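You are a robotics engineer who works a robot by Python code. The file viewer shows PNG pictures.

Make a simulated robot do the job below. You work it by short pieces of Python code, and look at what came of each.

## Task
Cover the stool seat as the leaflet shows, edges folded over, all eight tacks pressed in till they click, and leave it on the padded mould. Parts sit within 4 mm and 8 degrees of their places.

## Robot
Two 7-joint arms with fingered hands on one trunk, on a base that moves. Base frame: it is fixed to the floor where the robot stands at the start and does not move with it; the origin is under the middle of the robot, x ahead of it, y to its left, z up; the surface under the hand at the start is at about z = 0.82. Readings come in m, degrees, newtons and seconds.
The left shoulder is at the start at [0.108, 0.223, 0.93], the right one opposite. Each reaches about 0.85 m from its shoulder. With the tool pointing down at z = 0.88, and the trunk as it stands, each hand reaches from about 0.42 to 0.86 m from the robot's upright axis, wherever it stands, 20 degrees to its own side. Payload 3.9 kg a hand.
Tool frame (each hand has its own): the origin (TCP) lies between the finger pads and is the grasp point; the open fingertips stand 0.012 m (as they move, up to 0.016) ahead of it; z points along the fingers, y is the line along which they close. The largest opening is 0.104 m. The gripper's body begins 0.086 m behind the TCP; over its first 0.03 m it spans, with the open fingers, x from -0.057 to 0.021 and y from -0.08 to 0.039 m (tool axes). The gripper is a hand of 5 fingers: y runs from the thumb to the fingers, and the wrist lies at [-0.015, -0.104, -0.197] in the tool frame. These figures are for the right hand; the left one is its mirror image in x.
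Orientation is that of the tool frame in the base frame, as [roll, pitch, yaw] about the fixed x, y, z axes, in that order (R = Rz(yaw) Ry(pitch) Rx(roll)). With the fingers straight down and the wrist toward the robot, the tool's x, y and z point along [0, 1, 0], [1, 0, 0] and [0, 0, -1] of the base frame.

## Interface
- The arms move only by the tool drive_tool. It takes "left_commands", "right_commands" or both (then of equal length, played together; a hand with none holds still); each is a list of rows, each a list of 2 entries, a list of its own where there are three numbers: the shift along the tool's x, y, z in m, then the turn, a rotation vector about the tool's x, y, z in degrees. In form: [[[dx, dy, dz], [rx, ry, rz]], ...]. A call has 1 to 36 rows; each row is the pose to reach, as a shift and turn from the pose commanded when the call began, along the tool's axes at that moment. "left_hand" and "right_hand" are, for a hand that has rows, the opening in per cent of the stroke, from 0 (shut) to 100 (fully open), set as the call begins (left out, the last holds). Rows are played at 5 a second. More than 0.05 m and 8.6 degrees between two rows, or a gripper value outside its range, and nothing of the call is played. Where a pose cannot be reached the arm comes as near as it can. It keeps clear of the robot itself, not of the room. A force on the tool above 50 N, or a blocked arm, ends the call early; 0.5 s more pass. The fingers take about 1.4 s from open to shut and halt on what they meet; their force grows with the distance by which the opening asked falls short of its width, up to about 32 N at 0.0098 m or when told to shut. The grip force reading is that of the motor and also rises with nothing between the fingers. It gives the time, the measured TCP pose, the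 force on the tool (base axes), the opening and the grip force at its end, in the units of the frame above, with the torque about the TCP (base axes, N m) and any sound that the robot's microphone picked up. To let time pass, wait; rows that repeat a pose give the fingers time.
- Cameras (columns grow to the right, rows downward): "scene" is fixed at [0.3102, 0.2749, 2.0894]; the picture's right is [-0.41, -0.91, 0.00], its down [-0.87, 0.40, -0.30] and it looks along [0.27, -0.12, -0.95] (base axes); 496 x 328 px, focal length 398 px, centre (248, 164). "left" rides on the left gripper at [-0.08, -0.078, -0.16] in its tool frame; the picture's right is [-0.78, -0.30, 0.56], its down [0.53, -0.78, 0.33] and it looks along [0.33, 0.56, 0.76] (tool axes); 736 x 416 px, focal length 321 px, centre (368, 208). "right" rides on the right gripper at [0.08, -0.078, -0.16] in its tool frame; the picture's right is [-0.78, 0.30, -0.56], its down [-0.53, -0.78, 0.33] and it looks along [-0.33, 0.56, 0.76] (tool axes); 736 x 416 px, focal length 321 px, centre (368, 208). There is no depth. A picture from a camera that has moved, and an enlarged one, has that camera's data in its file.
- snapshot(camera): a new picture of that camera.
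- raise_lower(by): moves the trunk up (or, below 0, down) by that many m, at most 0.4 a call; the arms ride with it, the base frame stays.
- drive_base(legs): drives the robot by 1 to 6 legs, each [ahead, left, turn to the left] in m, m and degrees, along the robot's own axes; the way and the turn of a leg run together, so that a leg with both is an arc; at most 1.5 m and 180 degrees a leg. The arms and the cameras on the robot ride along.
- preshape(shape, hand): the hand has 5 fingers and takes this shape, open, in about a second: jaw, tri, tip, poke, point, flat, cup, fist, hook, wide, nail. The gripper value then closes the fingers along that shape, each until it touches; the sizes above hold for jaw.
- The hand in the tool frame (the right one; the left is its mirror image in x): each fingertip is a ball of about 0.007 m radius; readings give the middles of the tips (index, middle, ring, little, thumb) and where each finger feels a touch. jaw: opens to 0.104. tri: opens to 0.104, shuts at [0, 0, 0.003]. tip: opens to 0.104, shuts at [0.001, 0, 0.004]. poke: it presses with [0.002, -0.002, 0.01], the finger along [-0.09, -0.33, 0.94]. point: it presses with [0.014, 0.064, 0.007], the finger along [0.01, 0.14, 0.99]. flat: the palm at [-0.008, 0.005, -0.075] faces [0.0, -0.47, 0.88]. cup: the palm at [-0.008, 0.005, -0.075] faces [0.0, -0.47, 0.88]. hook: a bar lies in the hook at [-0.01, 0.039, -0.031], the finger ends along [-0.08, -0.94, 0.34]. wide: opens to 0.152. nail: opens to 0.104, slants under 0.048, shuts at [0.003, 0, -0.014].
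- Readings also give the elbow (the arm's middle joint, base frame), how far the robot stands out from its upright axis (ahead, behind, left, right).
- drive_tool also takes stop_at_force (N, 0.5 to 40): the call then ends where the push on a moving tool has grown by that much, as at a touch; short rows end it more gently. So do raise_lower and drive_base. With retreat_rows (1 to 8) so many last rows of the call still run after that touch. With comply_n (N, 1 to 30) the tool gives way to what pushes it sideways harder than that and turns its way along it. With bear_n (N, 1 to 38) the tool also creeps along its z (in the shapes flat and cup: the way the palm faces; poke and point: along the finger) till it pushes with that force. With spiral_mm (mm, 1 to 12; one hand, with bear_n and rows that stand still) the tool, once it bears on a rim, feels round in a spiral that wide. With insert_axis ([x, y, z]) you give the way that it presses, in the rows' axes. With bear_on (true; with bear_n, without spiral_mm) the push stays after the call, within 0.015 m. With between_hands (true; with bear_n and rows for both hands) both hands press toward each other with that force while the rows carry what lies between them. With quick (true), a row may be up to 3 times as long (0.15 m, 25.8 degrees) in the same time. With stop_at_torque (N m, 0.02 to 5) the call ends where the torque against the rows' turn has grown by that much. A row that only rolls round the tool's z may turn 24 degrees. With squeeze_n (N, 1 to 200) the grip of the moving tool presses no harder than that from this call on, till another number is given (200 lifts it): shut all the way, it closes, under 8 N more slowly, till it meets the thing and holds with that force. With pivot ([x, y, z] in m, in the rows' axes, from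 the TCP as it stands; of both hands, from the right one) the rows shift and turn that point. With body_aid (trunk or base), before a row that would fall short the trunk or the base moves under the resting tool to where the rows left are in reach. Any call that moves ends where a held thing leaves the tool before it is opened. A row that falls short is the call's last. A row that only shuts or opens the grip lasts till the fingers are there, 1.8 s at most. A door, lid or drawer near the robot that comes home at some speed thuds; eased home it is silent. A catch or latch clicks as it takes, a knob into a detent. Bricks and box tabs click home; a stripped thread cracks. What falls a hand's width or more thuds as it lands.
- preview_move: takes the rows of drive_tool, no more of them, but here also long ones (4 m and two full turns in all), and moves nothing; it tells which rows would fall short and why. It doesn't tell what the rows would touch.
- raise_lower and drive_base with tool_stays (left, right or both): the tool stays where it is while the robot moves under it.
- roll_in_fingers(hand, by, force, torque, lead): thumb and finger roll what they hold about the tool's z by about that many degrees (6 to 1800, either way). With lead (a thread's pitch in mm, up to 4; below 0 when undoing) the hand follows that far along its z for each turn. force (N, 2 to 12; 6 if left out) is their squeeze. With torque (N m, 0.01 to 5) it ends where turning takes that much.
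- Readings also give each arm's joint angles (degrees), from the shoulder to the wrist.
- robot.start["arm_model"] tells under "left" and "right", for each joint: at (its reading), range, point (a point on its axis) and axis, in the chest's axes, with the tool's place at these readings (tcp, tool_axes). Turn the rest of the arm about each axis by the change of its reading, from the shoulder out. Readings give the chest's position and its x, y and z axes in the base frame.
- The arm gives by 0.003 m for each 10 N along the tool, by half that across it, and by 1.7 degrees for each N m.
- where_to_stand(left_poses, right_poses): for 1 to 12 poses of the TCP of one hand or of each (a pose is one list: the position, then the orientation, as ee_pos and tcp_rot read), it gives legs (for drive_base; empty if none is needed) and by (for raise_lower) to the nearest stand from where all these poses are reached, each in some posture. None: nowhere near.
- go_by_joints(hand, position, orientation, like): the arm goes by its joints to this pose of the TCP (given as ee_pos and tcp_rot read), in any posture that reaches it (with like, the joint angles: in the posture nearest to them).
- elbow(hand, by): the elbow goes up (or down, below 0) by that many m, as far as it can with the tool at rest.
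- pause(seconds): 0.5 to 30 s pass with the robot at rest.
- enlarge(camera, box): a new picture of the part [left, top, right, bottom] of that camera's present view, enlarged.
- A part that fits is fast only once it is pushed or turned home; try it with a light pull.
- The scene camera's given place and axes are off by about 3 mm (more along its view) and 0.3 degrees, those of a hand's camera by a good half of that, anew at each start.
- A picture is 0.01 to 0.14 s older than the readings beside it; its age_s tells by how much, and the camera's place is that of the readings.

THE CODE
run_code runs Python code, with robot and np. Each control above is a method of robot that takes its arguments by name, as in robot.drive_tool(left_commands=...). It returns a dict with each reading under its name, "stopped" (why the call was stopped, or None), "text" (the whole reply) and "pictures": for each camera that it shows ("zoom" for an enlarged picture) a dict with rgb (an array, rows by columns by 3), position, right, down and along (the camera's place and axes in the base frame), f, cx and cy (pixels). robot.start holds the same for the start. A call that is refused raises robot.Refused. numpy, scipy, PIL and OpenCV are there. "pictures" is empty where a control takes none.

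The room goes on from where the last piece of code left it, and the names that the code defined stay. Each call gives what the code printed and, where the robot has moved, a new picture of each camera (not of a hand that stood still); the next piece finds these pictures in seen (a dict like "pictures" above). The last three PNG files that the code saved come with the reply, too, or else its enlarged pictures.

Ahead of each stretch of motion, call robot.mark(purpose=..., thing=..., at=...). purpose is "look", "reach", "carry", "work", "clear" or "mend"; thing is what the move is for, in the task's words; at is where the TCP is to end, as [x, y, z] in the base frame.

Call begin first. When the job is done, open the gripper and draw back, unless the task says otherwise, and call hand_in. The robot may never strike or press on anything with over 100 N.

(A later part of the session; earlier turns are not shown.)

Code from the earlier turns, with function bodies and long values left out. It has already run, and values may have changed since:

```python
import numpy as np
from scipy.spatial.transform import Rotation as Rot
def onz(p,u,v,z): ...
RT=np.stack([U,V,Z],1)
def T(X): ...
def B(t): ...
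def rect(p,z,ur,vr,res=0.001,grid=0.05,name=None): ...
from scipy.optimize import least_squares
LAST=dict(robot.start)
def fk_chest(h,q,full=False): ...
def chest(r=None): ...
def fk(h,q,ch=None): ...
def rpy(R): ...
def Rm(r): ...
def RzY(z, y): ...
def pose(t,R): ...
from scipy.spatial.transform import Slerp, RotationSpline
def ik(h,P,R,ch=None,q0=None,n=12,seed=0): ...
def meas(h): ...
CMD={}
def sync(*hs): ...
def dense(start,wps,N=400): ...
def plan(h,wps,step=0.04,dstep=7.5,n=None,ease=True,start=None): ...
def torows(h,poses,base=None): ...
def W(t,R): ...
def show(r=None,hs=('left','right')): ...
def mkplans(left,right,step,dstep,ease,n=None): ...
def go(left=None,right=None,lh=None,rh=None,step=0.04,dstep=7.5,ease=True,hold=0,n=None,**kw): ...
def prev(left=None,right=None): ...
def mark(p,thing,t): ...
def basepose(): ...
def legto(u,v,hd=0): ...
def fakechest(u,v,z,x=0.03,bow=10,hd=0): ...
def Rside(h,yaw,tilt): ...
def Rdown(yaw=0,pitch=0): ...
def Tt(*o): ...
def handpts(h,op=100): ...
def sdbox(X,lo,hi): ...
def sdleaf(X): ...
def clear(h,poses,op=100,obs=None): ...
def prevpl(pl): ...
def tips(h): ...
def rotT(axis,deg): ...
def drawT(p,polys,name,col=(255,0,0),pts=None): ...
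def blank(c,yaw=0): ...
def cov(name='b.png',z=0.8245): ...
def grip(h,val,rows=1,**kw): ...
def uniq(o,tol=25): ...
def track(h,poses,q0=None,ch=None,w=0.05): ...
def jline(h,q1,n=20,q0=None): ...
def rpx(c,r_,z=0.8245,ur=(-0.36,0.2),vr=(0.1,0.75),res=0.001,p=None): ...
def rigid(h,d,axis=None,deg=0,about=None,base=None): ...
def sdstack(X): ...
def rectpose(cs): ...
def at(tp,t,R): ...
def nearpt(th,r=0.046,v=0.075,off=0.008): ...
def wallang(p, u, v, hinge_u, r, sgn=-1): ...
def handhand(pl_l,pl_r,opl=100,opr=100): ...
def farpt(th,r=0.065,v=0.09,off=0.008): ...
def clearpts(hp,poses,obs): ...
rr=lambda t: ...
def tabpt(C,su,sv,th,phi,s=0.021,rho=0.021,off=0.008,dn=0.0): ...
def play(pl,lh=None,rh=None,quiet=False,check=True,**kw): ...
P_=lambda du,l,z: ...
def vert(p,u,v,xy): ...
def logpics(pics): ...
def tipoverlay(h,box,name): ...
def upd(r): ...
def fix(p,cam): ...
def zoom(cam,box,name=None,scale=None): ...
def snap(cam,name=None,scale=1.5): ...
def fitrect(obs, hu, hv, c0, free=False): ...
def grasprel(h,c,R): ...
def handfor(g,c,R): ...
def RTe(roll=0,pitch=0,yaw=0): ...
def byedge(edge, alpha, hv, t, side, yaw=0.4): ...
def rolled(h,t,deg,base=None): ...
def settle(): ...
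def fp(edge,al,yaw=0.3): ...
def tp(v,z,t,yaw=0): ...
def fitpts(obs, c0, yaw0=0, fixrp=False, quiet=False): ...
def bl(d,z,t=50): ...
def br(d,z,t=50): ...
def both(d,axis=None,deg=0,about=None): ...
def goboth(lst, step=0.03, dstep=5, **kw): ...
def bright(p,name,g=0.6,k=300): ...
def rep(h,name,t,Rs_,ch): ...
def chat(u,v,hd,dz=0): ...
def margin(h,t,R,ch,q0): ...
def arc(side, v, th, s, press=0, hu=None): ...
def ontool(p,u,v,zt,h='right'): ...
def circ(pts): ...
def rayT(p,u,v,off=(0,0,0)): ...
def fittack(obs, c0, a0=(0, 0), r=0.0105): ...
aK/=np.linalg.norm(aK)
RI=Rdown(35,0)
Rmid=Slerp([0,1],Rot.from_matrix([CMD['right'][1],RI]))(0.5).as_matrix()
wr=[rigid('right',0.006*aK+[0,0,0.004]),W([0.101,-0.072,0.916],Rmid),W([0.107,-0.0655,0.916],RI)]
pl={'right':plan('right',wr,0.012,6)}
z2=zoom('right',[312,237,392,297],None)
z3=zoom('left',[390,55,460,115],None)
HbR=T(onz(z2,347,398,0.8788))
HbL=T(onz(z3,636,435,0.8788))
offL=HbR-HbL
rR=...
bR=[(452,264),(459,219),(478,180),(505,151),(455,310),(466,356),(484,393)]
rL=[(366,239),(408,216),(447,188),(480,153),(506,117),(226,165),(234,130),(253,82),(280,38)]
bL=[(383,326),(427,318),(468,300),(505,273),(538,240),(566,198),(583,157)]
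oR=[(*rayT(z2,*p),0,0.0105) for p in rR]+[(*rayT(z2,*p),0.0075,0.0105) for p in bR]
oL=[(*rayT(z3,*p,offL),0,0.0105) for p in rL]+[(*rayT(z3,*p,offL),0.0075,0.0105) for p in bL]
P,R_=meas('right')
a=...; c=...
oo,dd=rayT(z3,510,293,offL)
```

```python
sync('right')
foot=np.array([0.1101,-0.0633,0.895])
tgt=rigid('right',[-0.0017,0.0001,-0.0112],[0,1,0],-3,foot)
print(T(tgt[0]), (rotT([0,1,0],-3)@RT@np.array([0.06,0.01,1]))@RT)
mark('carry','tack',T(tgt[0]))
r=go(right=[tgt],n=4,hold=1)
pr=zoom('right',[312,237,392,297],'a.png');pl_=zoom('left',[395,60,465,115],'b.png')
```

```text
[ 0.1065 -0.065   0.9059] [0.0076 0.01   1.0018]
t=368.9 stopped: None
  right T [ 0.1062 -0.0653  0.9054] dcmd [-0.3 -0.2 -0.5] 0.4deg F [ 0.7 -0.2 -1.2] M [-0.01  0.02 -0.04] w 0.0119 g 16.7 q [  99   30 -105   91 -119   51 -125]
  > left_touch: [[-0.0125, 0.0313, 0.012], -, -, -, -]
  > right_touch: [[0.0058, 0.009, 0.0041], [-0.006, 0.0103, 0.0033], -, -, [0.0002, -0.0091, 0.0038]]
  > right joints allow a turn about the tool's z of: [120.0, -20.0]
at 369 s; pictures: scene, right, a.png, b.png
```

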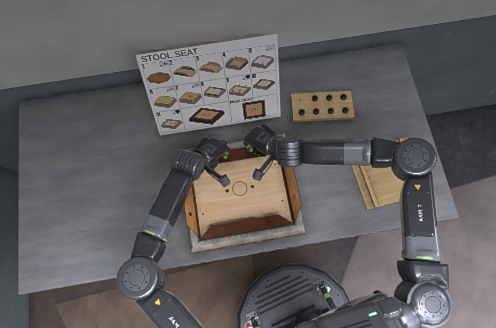

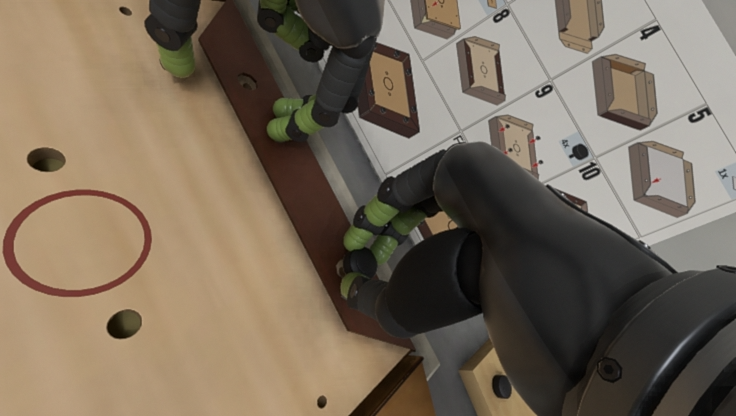

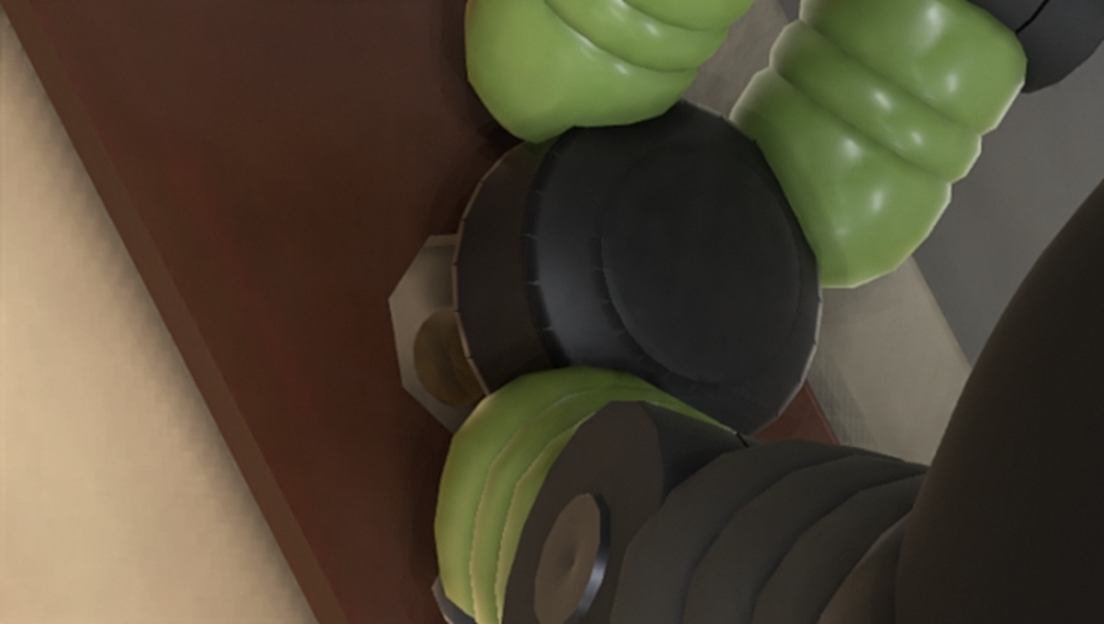

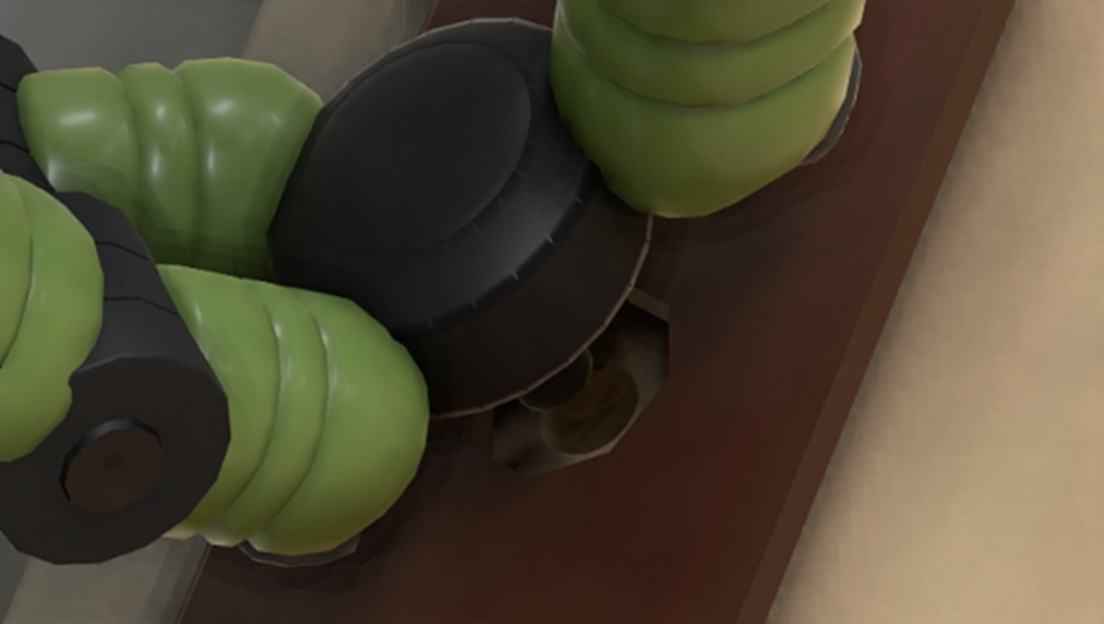

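```python
pl2=zoom('left',[423,88,441,104],'b.png');bright(pl2,'b.png',0.5,420)
pr2=zoom('right',[336,257,354,271],'a.png');bright(pr2,'a.png',0.6,330)
print(pl2['rgb'].shape,pr2['rgb'].shape)
print(circ([T(onz(pl_,u,v,0.8788)) for u,v in [(542,428),(570,453),(620,432),(638,395),(615,366)]]))
for z in(0.882,0.883,0.884,0.885): print(z,circ([T(onz(pl_,u,v,z)) for u,v in [(520,400),(540,410),(565,405),(585,385),(592,360)]]))
```

```text
(624, 1104, 3) (624, 1104, 3)
[ 0.1057 -0.0658  0.0031]
0.882 [ 0.1069 -0.066   0.0025]
0.883 [ 0.1062 -0.0654  0.0025]
0.884 [ 0.1055 -0.0648  0.0024]
0.885 [ 0.1048 -0.0642  0.0024]
at 369 s; pictures: b.png, a.png
```

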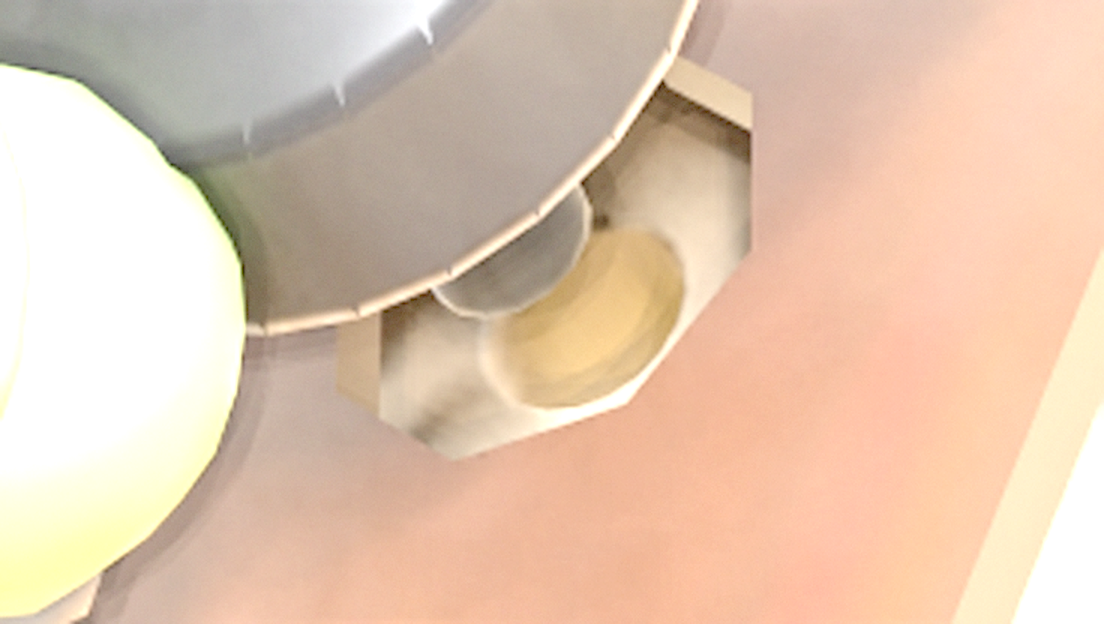

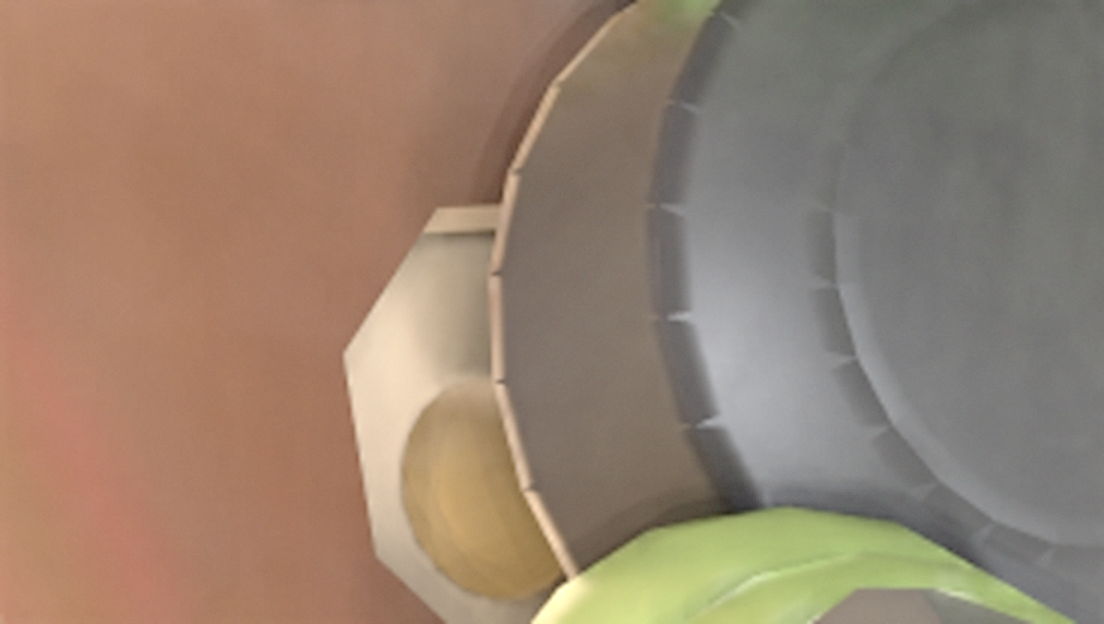

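```python
print(circ([T(onz(pr2,u,v,0.8788)) for u,v in [(401,475),(415,415),(445,385),(480,378),(412,535),(445,580),(505,600),(550,590)]]))
print(circ([T(onz(pl2,u,v,0.8788)) for u,v in [(496,350),(510,392),(550,410),(610,395),(665,345),(685,285),(665,240),(625,228)]]))
for z in(0.883,0.8835,0.884): print(z,circ([T(onz(pl2,u,v,z)) for u,v in [(434,292),(455,312),(490,318),(540,298),(578,260),(592,220),(582,188)]]))
# lower rim of head in right cam
P,R=meas('right')
low=[(555,84),(512,172),(492,274),(497,382),(526,490)]
for z in(0.894,0.895,0.896): 
    pts=np.array([T(onz(pr2,u,v,z)) for u,v in low]);s=least_squares(lambda x:np.linalg.norm(pts[:,:2]-x,axis=1)-0.0105,[0.108,-0.063]);print('R',z,s.x.round(4),circ(pts))
    pts=np.array([T(onz(pl2,u,v,z)) for u,v in [(262,334),(358,315),(452,279),(540,217),(612,143),(675,55)]]);s=least_squares(lambda x:np.linalg.norm(pts[:,:2]-x,axis=1)-0.0105,[0.108,-0.063]);print('L',z,s.x.round(4),circ(pts))
print(T(pr2['position']),T(pl2['position']))
```

```text
[ 0.1082 -0.0655  0.0031]
[ 0.1054 -0.0656  0.003 ]
0.883 [ 0.1062 -0.0654  0.0025]
0.8835 [ 0.1059 -0.0651  0.0025]
0.884 [ 0.1055 -0.0648  0.0025]
R 0.894 [ 0.1092 -0.0656] [ 0.1094 -0.0657  0.0107]
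L 0.894 [ 0.1064 -0.066 ] [ 0.1063 -0.066   0.0104]
R 0.895 [ 0.1085 -0.0655] [ 0.1086 -0.0656  0.0106]
L 0.895 [ 0.1057 -0.0654] [ 0.1056 -0.0653  0.0104]
R 0.896 [ 0.1078 -0.0654] [ 0.1079 -0.0654  0.0106]
L 0.896 [ 0.105  -0.0649] [ 0.1049 -0.0647  0.0103]
[-0.0135 -0.0468  1.0594] [-0.0172  0.0415  1.0627]
at 369 s; pictures: none, as the robot has not moved
```

```python
sync('right')
t0=T(CMD['right'][0])
mark('work','tack',t0+[-0.0003,-0.0003,-0.0105])
pl={'right':[rigid('right',d) for d in [[-0.0003,-0.0003,-0.002],[-0.0003,-0.0003,-0.004],[-0.0003,-0.0003,-0.0055],[-0.0003,-0.0003,-0.007],[-0.0003,-0.0003,-0.0085],[-0.0003,-0.0003,-0.0105]]]}
r=play(pl,stop_at_force=4)
pr=zoom('right',[312,237,392,297],'a.png');pl_=zoom('left',[395,65,465,120],'b.png')
```

```text
t=370.4 stopped: stopped in row 5 (right hand): the force on the tool changed by as much as was asked; the commanded pose now lies on the row's line, as far along as the tool got
  right T [ 0.1044 -0.0658  0.9022] dcmd [-1.4 -0.3  7.3] 0.0deg F [0.  0.3 2. ] M [ 0.   -0.01 -0.01] w 0.0119 g 23.8 q [  99   30 -105   91 -119   51 -125]
  > left_touch: [[-0.0124, 0.0317, 0.0115], -, -, -, -]
  > right_touch: [[0.0051, 0.01, 0.0039], [-0.0059, 0.0103, 0.0035], -, -, [0.0007, -0.0094, 0.0028]]
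  > right joints allow a turn about the tool's z of: [120.0, -20.0]
  > stopped in row 5 (right hand): the force on the tool changed by as much as was asked; the commanded pose now lies on the row's line, as far along as the tool got
at 370 s; pictures: scene, right, a.png, b.png
```

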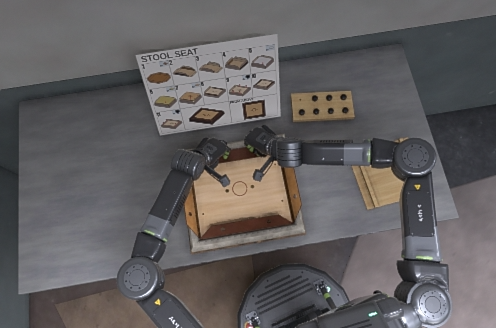

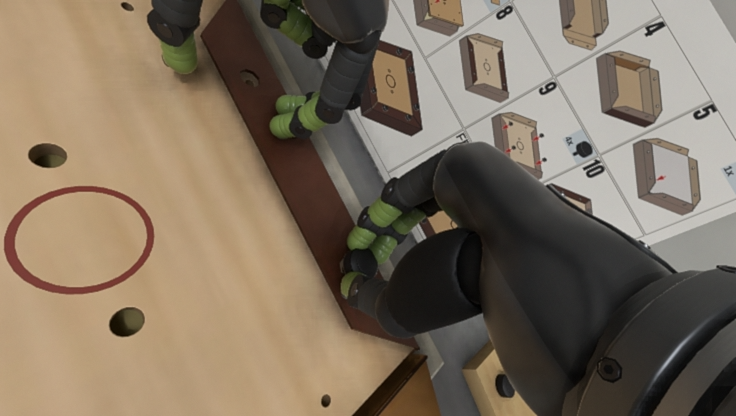

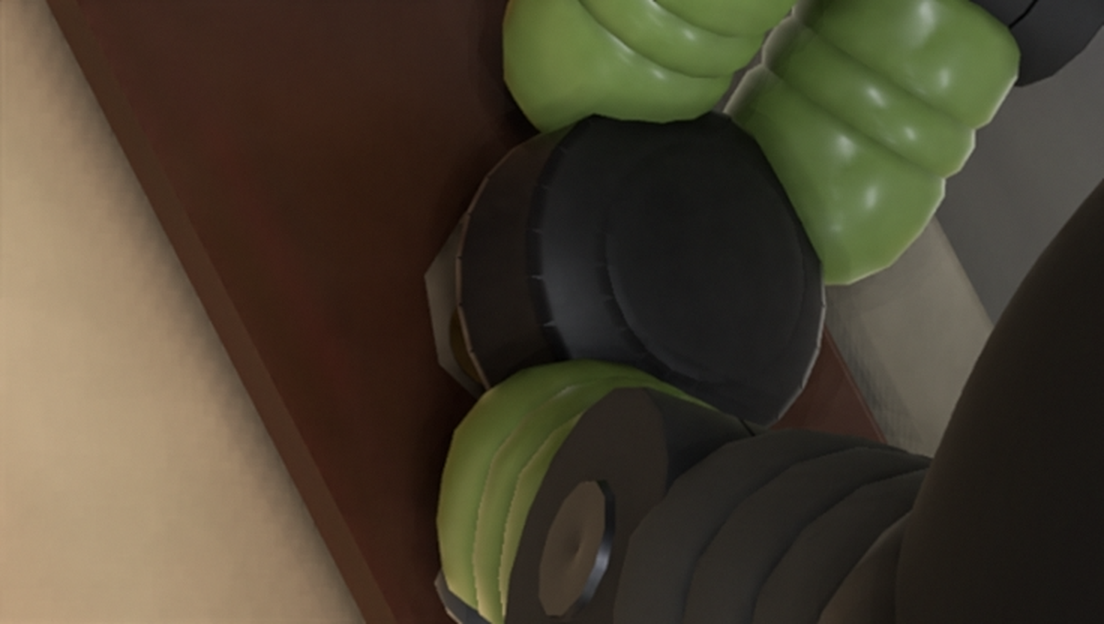

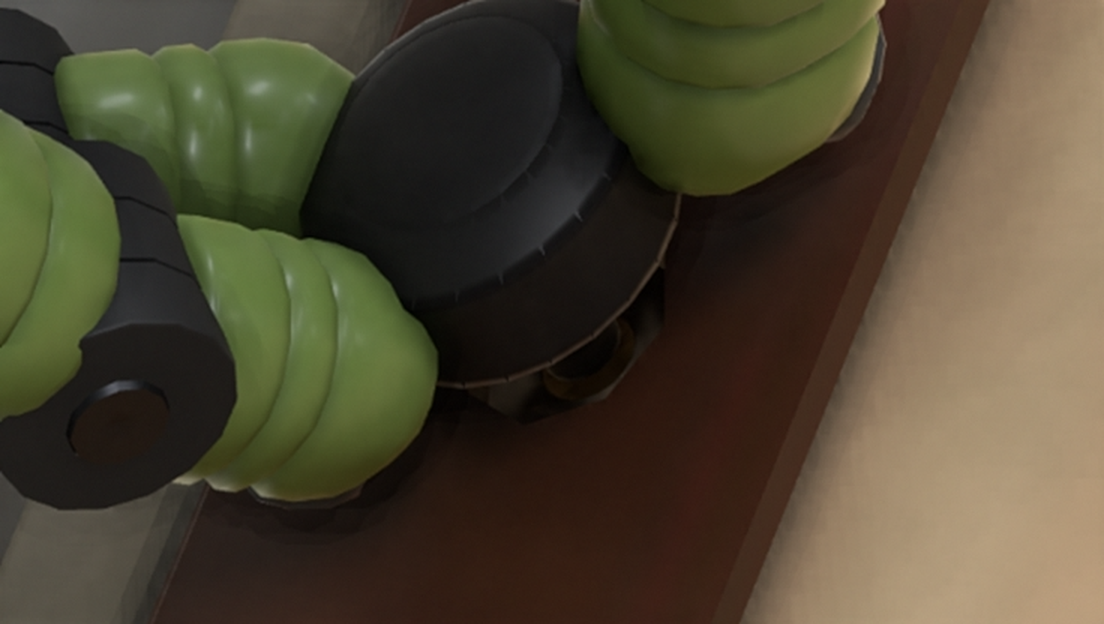

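```python
pl2=zoom('left',[423,88,441,104],'b.png');bright(pl2,'b.png',0.5,480)
pr2=zoom('right',[336,257,354,271],'a.png');bright(pr2,'a.png',0.6,330)
print(LAST['text'])
```

```text
clock: 370.4
left_ee_pos: [0.6935, 0.2091, 0.8988]
left_tcp_rot: [-176.3, 0.1, 34.9]
left_force: [0.4, -1.0, 1.9]
left_torque: [-0.08, -0.02, 0.04]
left_width: 0.0468
left_grip_force: 0.1
left_shape: tri
left_fingertips: [[-0.0088, 0.0297, 0.0042], [0.0086, 0.031, 0.0045], [0.0249, -0.0072, -0.0552], [0.0365, -0.0084, -0.0617], [0.0001, -0.031, 0.0031]]
left_touch: [[-0.0124, 0.0317, 0.0115], -, -, -, -]
left_joint angles: [91.7, 24.5, -92.8, 70.1, 95.4, -53.1, -11.4]
left_elbow: [0.4209, 0.488, 1.1292]
right_ee_pos: [0.6786, 0.0819, 0.9022]
right_tcp_rot: [177.5, 1.6, 110.2]
right_force: [0.1, 0.3, 2.0]
right_torque: [0.0, -0.01, -0.01]
right_width: 0.0119
right_grip_force: 23.8
right_shape: tri
right_fingertips: [[0.0061, 0.0127, 0.0034], [-0.0091, 0.0129, 0.0039], [-0.0252, -0.0044, -0.0659], [-0.0374, -0.0061, -0.0703], [-0.0002, -0.0138, 0.0026]]
right_touch: [[0.0051, 0.01, 0.0039], [-0.0059, 0.0103, 0.0035], -, -, [0.0007, -0.0094, 0.0028]]
right_joint angles: [98.9, 29.6, -104.9, 91.4, -119.2, 50.8, -124.9]
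right_elbow: [0.4049, -0.2181, 1.1595]
right joints allow a turn about the tool's z of: [120.0, -20.0]
trunk travel left (down, up): [-0.258, 0.134]
robot x, y, heading: [0.0844, 0.148, 0.0]
stands out: [0.677, 0.386, 0.416, 0.435]
chest position: [0.0817, 0.1565, 1.1449]
chest axes: [[0.9973, -0.006, -0.0735], [0.0056, 1.0, -0.0056], [0.0735, 0.0052, 0.9973]]
stopped in row 5 (right hand): the force on the tool changed by as much as was asked; the commanded pose now lies on the row's line, as far along as the tool got
at 370 s; pictures: b.png, a.png
```

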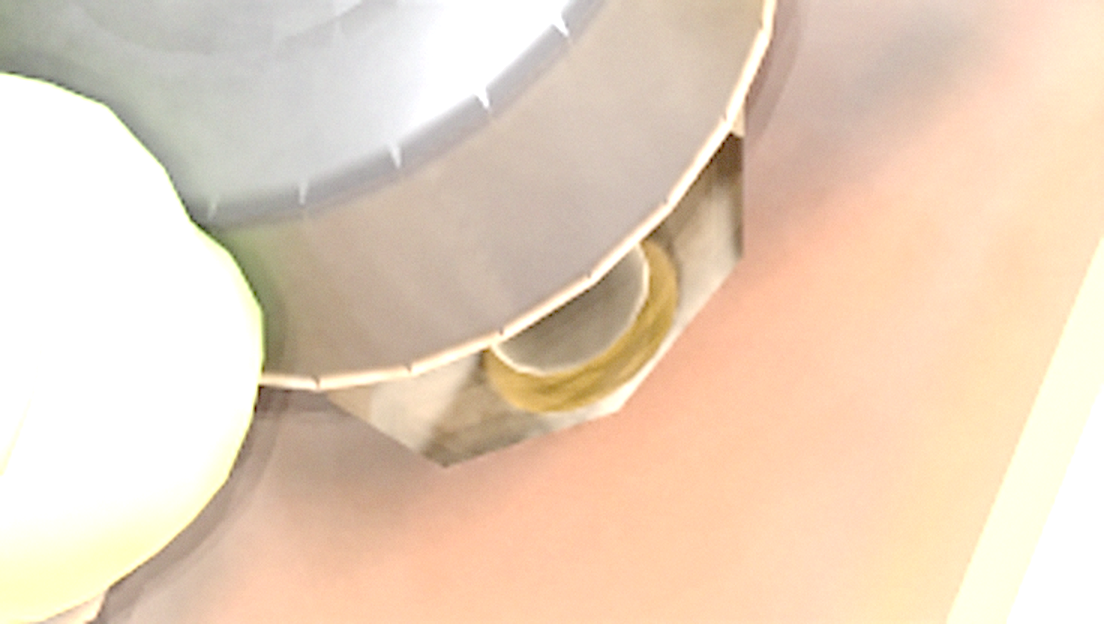

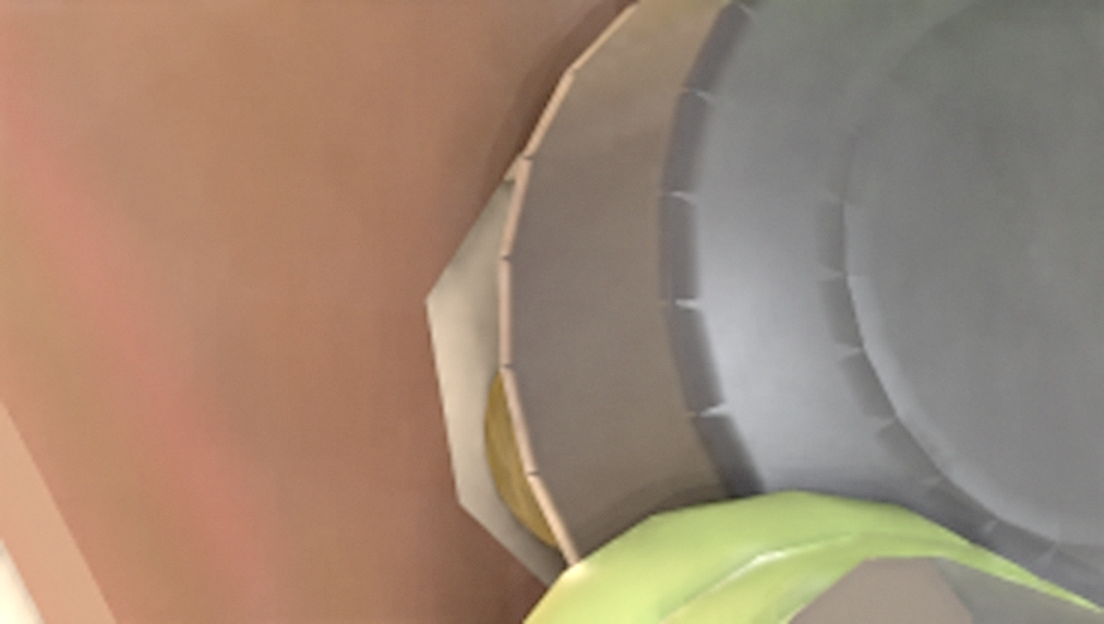

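```python
print('holeL',circ([T(onz(pl2,u,v,0.8788)) for u,v in [(486,365),(505,400),(550,412),(610,393),(660,345),(678,295),(660,245)]]))
for z in(0.8788,0.8795,0.8803): print(z,circ([T(onz(pl2,u,v,z)) for u,v in [(493,350),(515,369),(550,375),(598,355),(636,317),(650,278),(640,246)]]))
print('holeR',[T(onz(pr2,u,v,0.8788)) for u,v in [(500,372),(484,430),(497,485),(525,525),(553,548)]])
pts=np.array([T(onz(pr2,u,v,0.8788)) for u,v in [(500,372),(484,430),(497,485),(525,525),(553,548)]]);print(least_squares(lambda x:np.linalg.norm(pts[:,:2]-x,axis=1)-0.00305,[0.108,-0.065]).x)
low=[(568,72),(522,158),(501,257),(503,368),(531,475)]
for z in(0.891,0.892,0.893): 
    pts=np.array([T(onz(pr2,u,v,z)) for u,v in low]);s=least_squares(lambda x:np.linalg.norm(pts[:,:2]-x,axis=1)-0.0105,[0.108,-0.063]);print('R',z,s.x.round(4),circ(pts))
    pts=np.array([T(onz(pl2,u,v,z)) for u,v in [(318,389),(413,374),(502,338),(592,280),(667,205),(728,122),(768,40)]]);s=least_squares(lambda x:np.linalg.norm(pts[:,:2]-x,axis=1)-0.0105,[0.108,-0.063]);print('L',z,s.x.round(4),circ(pts))
```

```text
holeL [ 0.1055 -0.0657  0.003 ]
0.8788 [ 0.1062 -0.0664  0.0025]
0.8795 [ 0.1057 -0.066   0.0025]
0.8803 [ 0.1052 -0.0655  0.0025]
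holeR [array([ 0.1051, -0.0621,  0.8788]), array([ 0.1037, -0.0632,  0.8788]), array([ 0.1033, -0.0646,  0.8788]), array([ 0.1035, -0.066 ,  0.8788]), array([ 0.104 , -0.0669,  0.8788])]
[ 0.1063 -0.0649]
R 0.891 [ 0.1065 -0.0651] [ 0.1064 -0.065   0.0103]
L 0.891 [ 0.1057 -0.0664] [ 0.1059 -0.0666  0.0107]
R 0.892 [ 0.1058 -0.0651] [ 0.1056 -0.0649  0.0103]
L 0.892 [ 0.105  -0.0659] [ 0.1051 -0.066   0.0107]
R 0.893 [ 0.1051 -0.065 ] [ 0.1049 -0.0648  0.0102]
L 0.893 [ 0.1043 -0.0653] [ 0.1044 -0.0654  0.0106]
at 370 s; pictures: none, as the robot has not moved
```

```python
sync('right')
ax=(CMD['right'][1].T@np.array([0,0,-1.0])).round(4).tolist();print(ax)
mark('work','tack',T(CMD['right'][0])+[0,0,-0.008])
r=play({'right':[CMD['right']]*3},bear_n=6,spiral_mm=2,insert_axis=ax)
pr=zoom('right',[312,237,392,297],'a.png');pl_=zoom('left',[395,65,465,120],'b.png');bright(pl_,'b.png',0.7,330)
```

```text
[0.0279, -0.0436, 0.9987]
t=387.5 stopped: None
  right T [ 0.1047 -0.0665  0.8968] dcmd [ 0.3 -0.7 -5.4] 0.1deg F [0.4 2.2 4.6] M [0.04 0.04 0.05] w 0.0113 g 24.5 q [  98   30 -104   91 -120   51 -125]
  > left_mean force: [0.09, 0.01, 0.96]
  > right_mean force: [0.46, 0.92, 4.08]
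  > right_touch: [[0.0058, 0.0076, 0.003], [-0.007, 0.0112, 0.0037], -, -, [-0.0024, -0.009, 0.003]]
  > right joints allow a turn about the tool's z of: [120.0, -20.0]
  > the right tool went since the first touch: [0.0001, -0.0001, -0.0045]
at 388 s; pictures: scene, right, a.png, b.png
```

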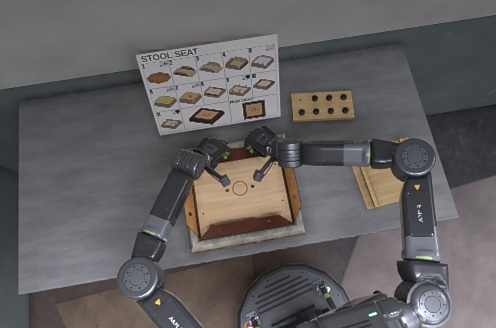

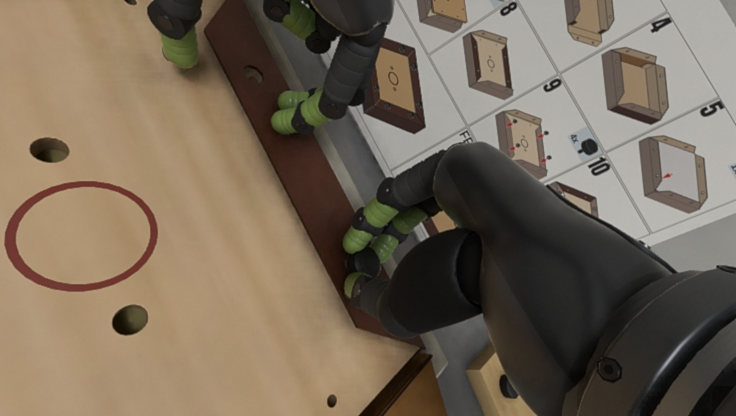

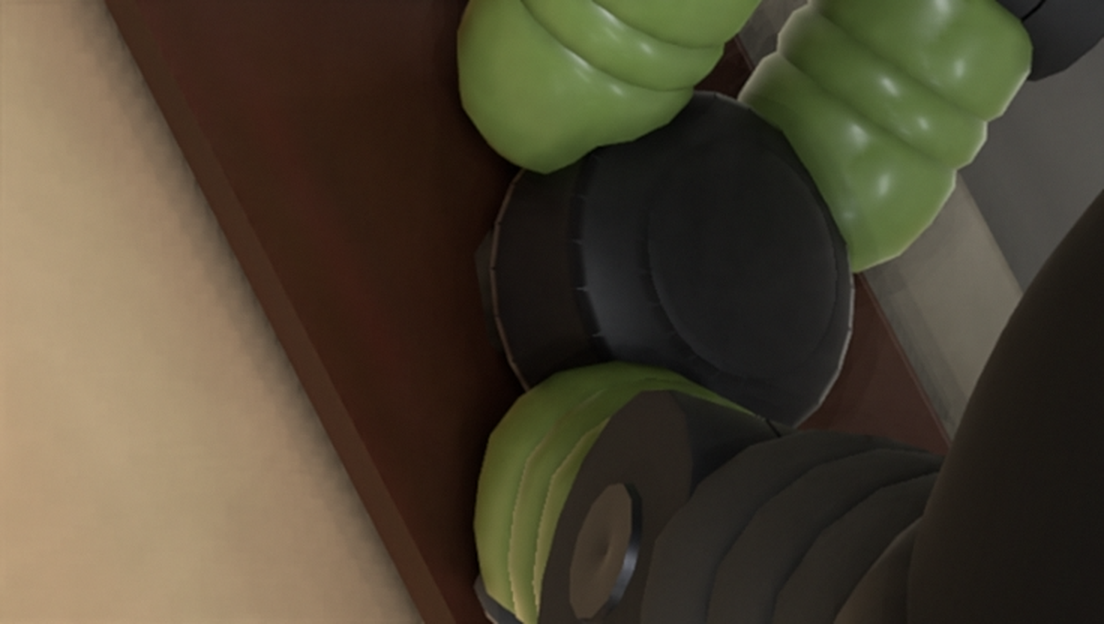

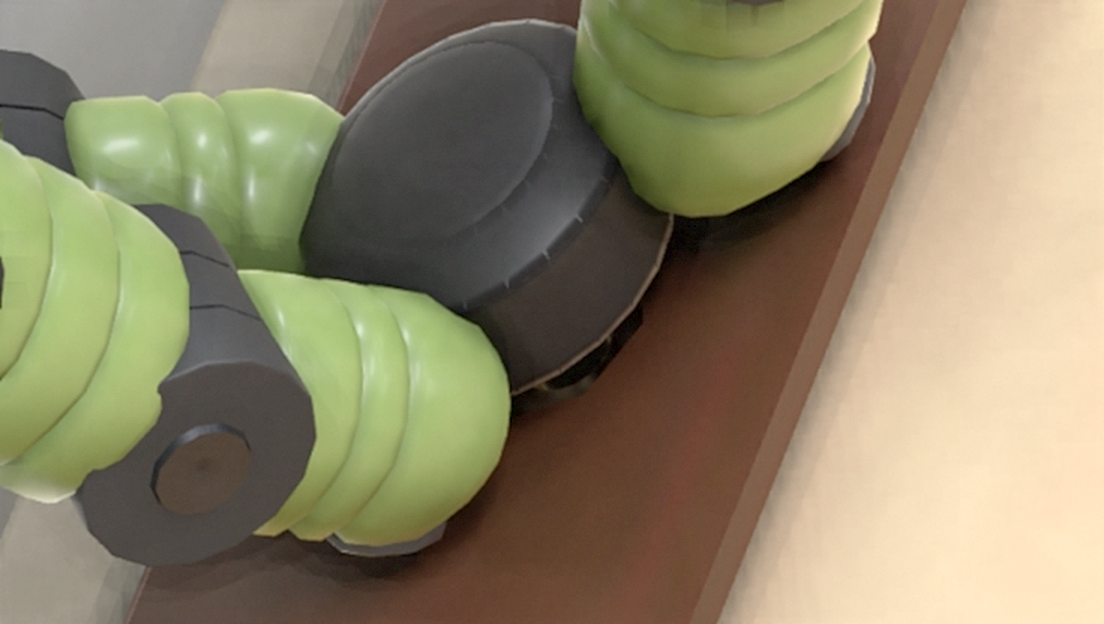

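```python
pl2=zoom('left',[423,88,441,104],'b.png');bright(pl2,'b.png',0.45,520)
pr2=zoom('right',[336,244,376,279],'a.png');bright(pr2,'a.png',0.6,360)
pl3=zoom('left',[405,64,445,104],'c.png');bright(pl3,'c.png',0.6,380)
print(LAST['text'])
```

```text
clock: 387.5
left_ee_pos: [0.6931, 0.2089, 0.8985]
left_tcp_rot: [-176.1, 0.3, 34.9]
left_force: [0.8, -0.4, 0.7]
left_mean force: [0.09, 0.01, 0.96]
left_torque: [0.01, 0.0, 0.01]
left_width: 0.0468
left_grip_force: 0.1
left_shape: tri
left_fingertips: [[-0.0088, 0.0297, 0.0042], [0.0086, 0.031, 0.0045], [0.0249, -0.0072, -0.0552], [0.0365, -0.0084, -0.0617], [0.0001, -0.031, 0.0031]]
left_joint angles: [91.7, 24.4, -92.8, 70.0, 95.4, -53.2, -11.4]
left_elbow: [0.4208, 0.4885, 1.1297]
right_ee_pos: [0.6787, 0.0812, 0.8968]
right_tcp_rot: [177.5, 1.6, 110.3]
right_force: [0.9, 2.0, 4.6]
right_mean force: [0.46, 0.92, 4.08]
right_torque: [0.05, 0.03, 0.05]
right_width: 0.0113
right_grip_force: 24.5
right_shape: tri
right_fingertips: [[0.0109, 0.0104, 0.0035], [-0.01, 0.0152, 0.0039], [-0.0252, -0.0044, -0.0659], [-0.0375, -0.0051, -0.0701], [-0.0021, -0.0133, 0.0022]]
right_touch: [[0.0058, 0.0076, 0.003], [-0.007, 0.0112, 0.0037], -, -, [-0.0024, -0.009, 0.003]]
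right_joint angles: [97.9, 29.7, -104.5, 91.3, -120.2, 50.6, -124.9]
right_elbow: [0.4034, -0.2178, 1.1588]
right joints allow a turn about the tool's z of: [120.0, -20.0]
the right tool went since the first touch: [0.0001, -0.0001, -0.0045]
trunk travel left (down, up): [-0.258, 0.134]
robot x, y, heading: [0.0844, 0.148, 0.0]
stands out: [0.676, 0.386, 0.416, 0.435]
chest position: [0.0815, 0.1567, 1.1449]
chest axes: [[0.9973, -0.006, -0.0733], [0.0056, 1.0, -0.0058], [0.0734, 0.0054, 0.9973]]
at 388 s; pictures: b.png, a.png, c.png
```

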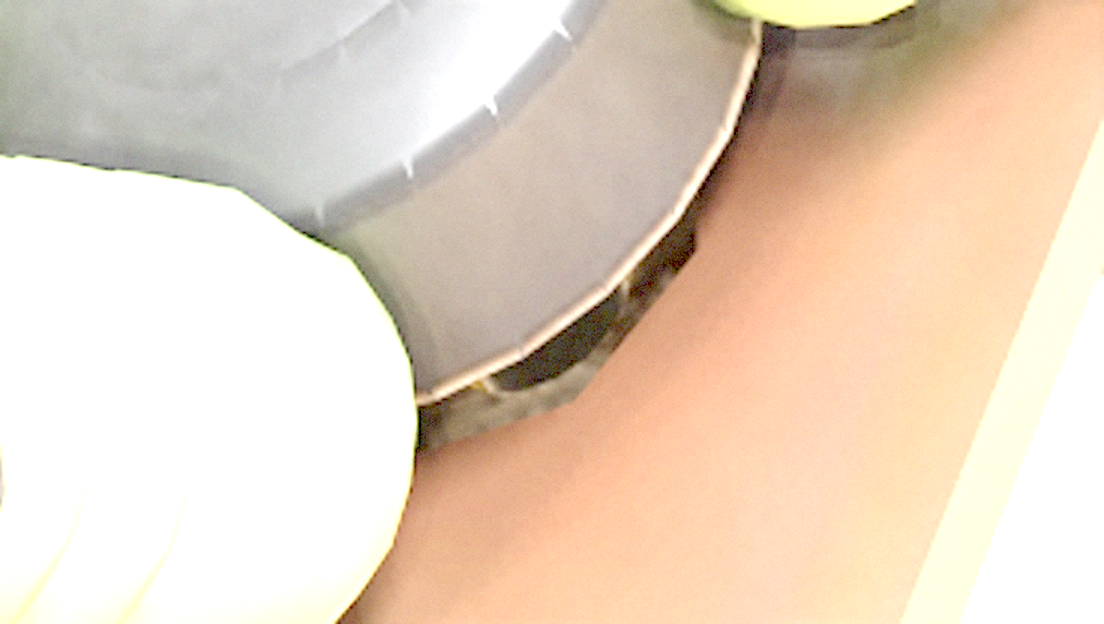

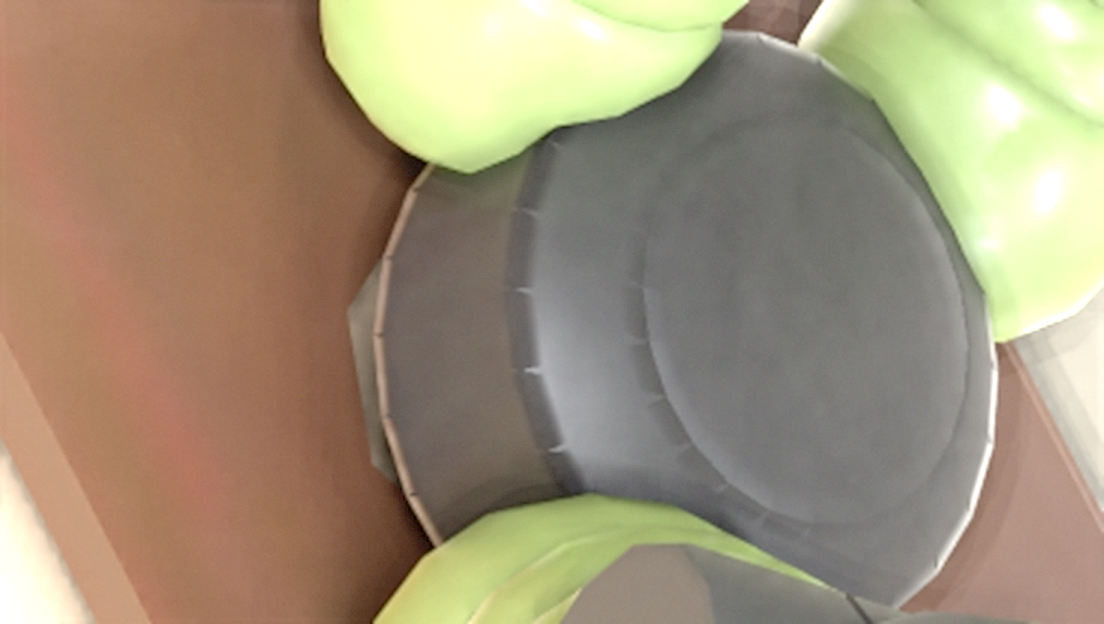

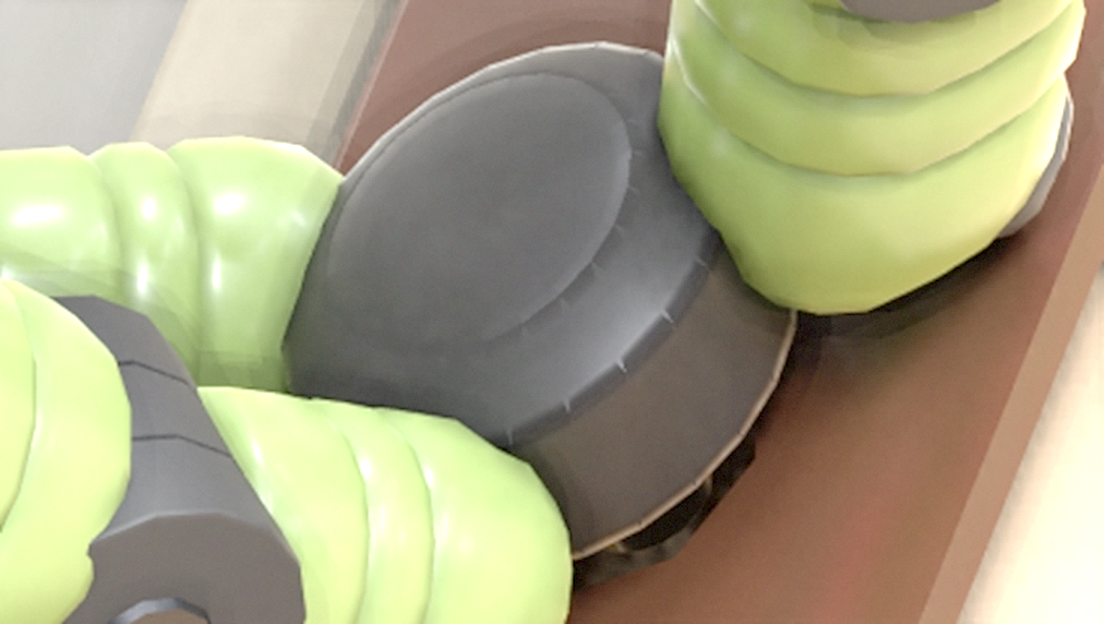

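```python
offL=[0.0008,0.0008,0]
obs=[]
for u,v in [(416,187),(384,257),(376,336),(384,419),(409,496)]: obs.append((*rayT(pr2,u,v),0.0075,0.0105))
for u,v in [(757,33),(822,58),(997,372),(992,445),(975,510),(940,566)]: obs.append((*rayT(pr2,u,v),0,0.0105))
for u,v in [(640,529),(697,488),(745,435),(780,373)]: obs.append((*rayT(pl3,u,v,offL),0.0075,0.0105))
for u,v in [(484,67),(547,46),(605,41),(655,52),(422,103)]: obs.append((*rayT(pl3,u,v,offL),0,0.0105))
c,a=fittack(obs,[0.108,-0.066,0.897]);print('foot',c-0.0195*a)
prf=snap('right','f.png',1.5)
print('flaphole L',T(onz(pl2,575,402,0.883)),T(onz(pl2,697,247,0.883)))
print('pin L',circ([T(onz(pl2,u,v,0.8788)) for u,v in [(487,380),(500,392),(525,390),(560,375),(595,347),(620,312),(627,285)]]))
print(tips('right'))
```

```text
rim centre [ 0.107  -0.0664  0.8969] axis [-0.0922 -0.0842  0.9922] tilt 7.2 rms 0.55
foot [ 0.1088 -0.0648  0.8776]
flaphole L [ 0.1003 -0.0616  0.883 ] [ 0.0985 -0.0667  0.883 ]
pin L [ 0.1055 -0.067   0.0027]
[[ 0.1071 -0.0516  0.8935]
 [ 0.1231 -0.0658  0.8938]
 [ 0.1123 -0.0897  0.9631]
 [ 0.1186 -0.1002  0.9676]
 [ 0.0952 -0.0759  0.8941]]
at 388 s; pictures: f.png
```

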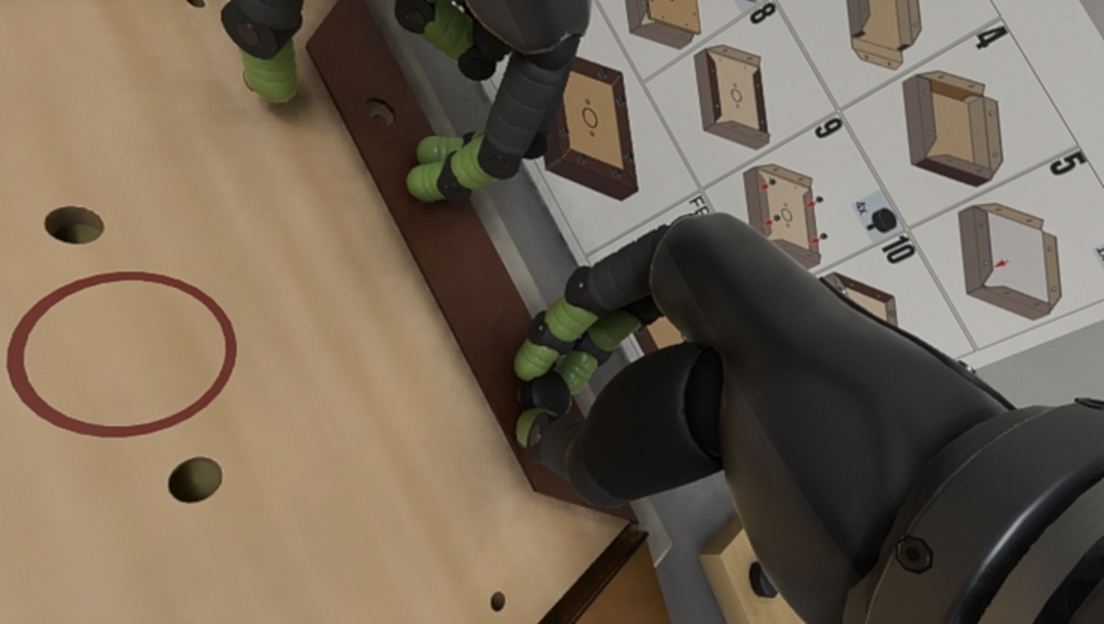

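```python
sync('right')
mark('work','tack',T(CMD['right'][0])+[-0.0012,0.0008,-0.003])
pl={'right':[rigid('right',[-0.0006,0.0004,0])]+[rigid('right',[-0.0012,0.0008,0])]*6}
r=play(pl,bear_n=12,insert_axis=ax)
pr=zoom('right',[312,237,392,297],'a.png');pl_=zoom('left',[395,65,465,120],'b.png');bright(pl_,'b.png',0.7,330)
```

```text
t=389.1 stopped: None
  right T [ 0.1033 -0.0659  0.8967] dcmd [-0.2 -0.2 -0.1] 0.5deg F [ 1.5  0.9 13. ] M [ 0.02 -0.03  0.05] w 0.0119 g 23.8 q [  98   30 -104   91 -121   50 -124]
  > left_mean force: [0.03, 0.11, 0.21]
  > right_mean force: [1.1, 0.36, 11.2]
  > right_touch: [[0.0041, 0.0076, 0.0032], [-0.0071, 0.0109, 0.0039], -, -, [-0.0018, -0.0087, 0.0031]]
  > right joints allow a turn about the tool's z of: [120.0, -20.0]
at 389 s; pictures: scene, a.png, b.png
```

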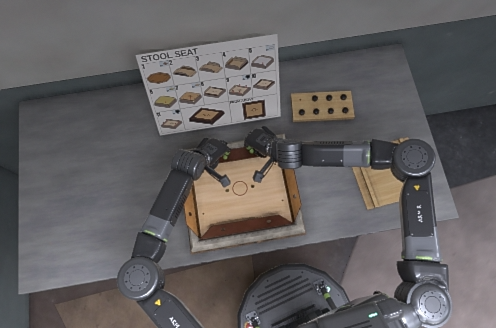

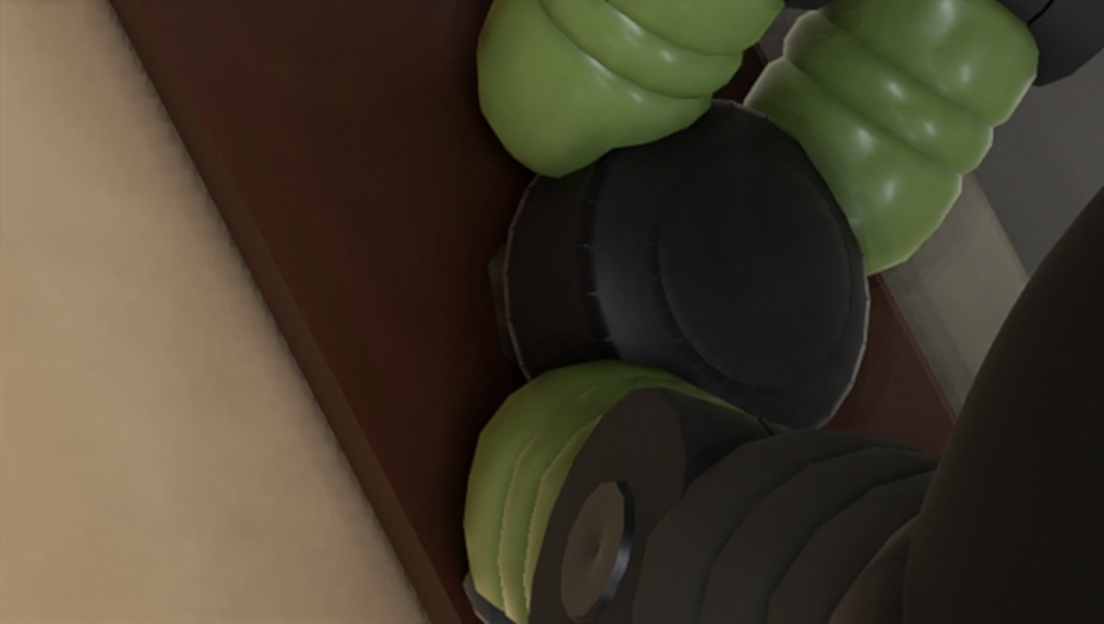

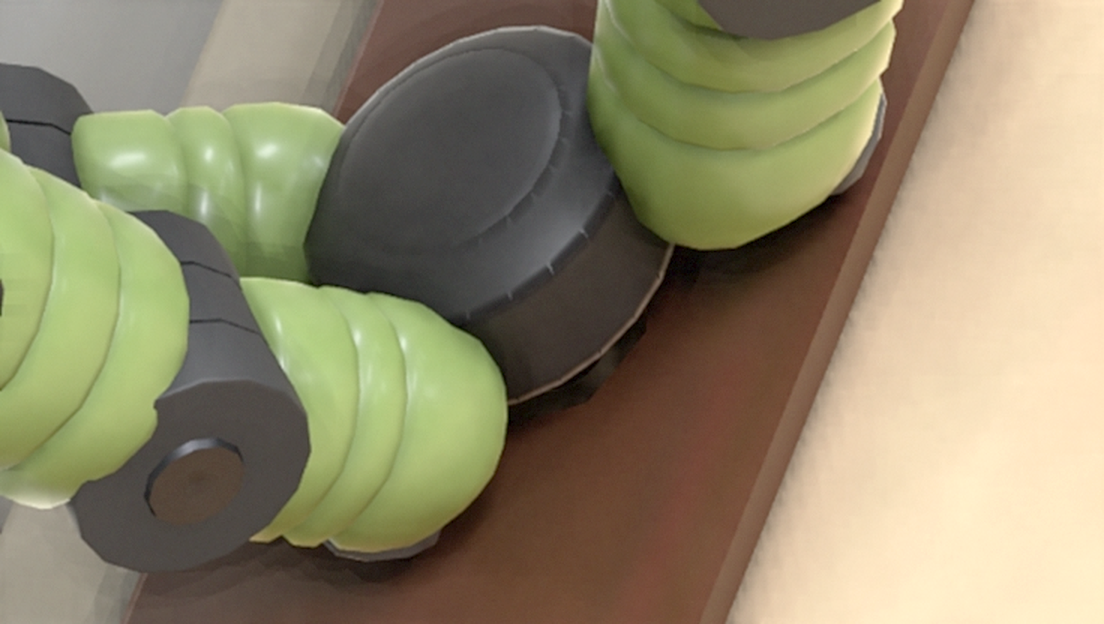

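```python
pl2=zoom('left',[423,88,441,104],'b.png');bright(pl2,'b.png',0.4,560)
pl3=zoom('left',[400,85,440,120],'c.png');bright(pl3,'c.png',0.5,420)
pl4=zoom('left',[430,55,470,95],'a.png');bright(pl4,'a.png',0.5,420)
print(tips('right'));print(LAST['right_fingertips'])
```

```text
[[ 0.1068 -0.0525  0.8944]
 [ 0.1217 -0.0653  0.8939]
 [ 0.1104 -0.0896  0.9629]
 [ 0.1167 -0.1001  0.9674]
 [ 0.0935 -0.0744  0.894 ]]
[[0.009, 0.0104, 0.0026], [-0.01, 0.0152, 0.0039], [-0.0252, -0.0044, -0.0659], [-0.0375, -0.0051, -0.0701], [-0.0012, -0.013, 0.0021]]
at 389 s; pictures: b.png, c.png, a.png
```

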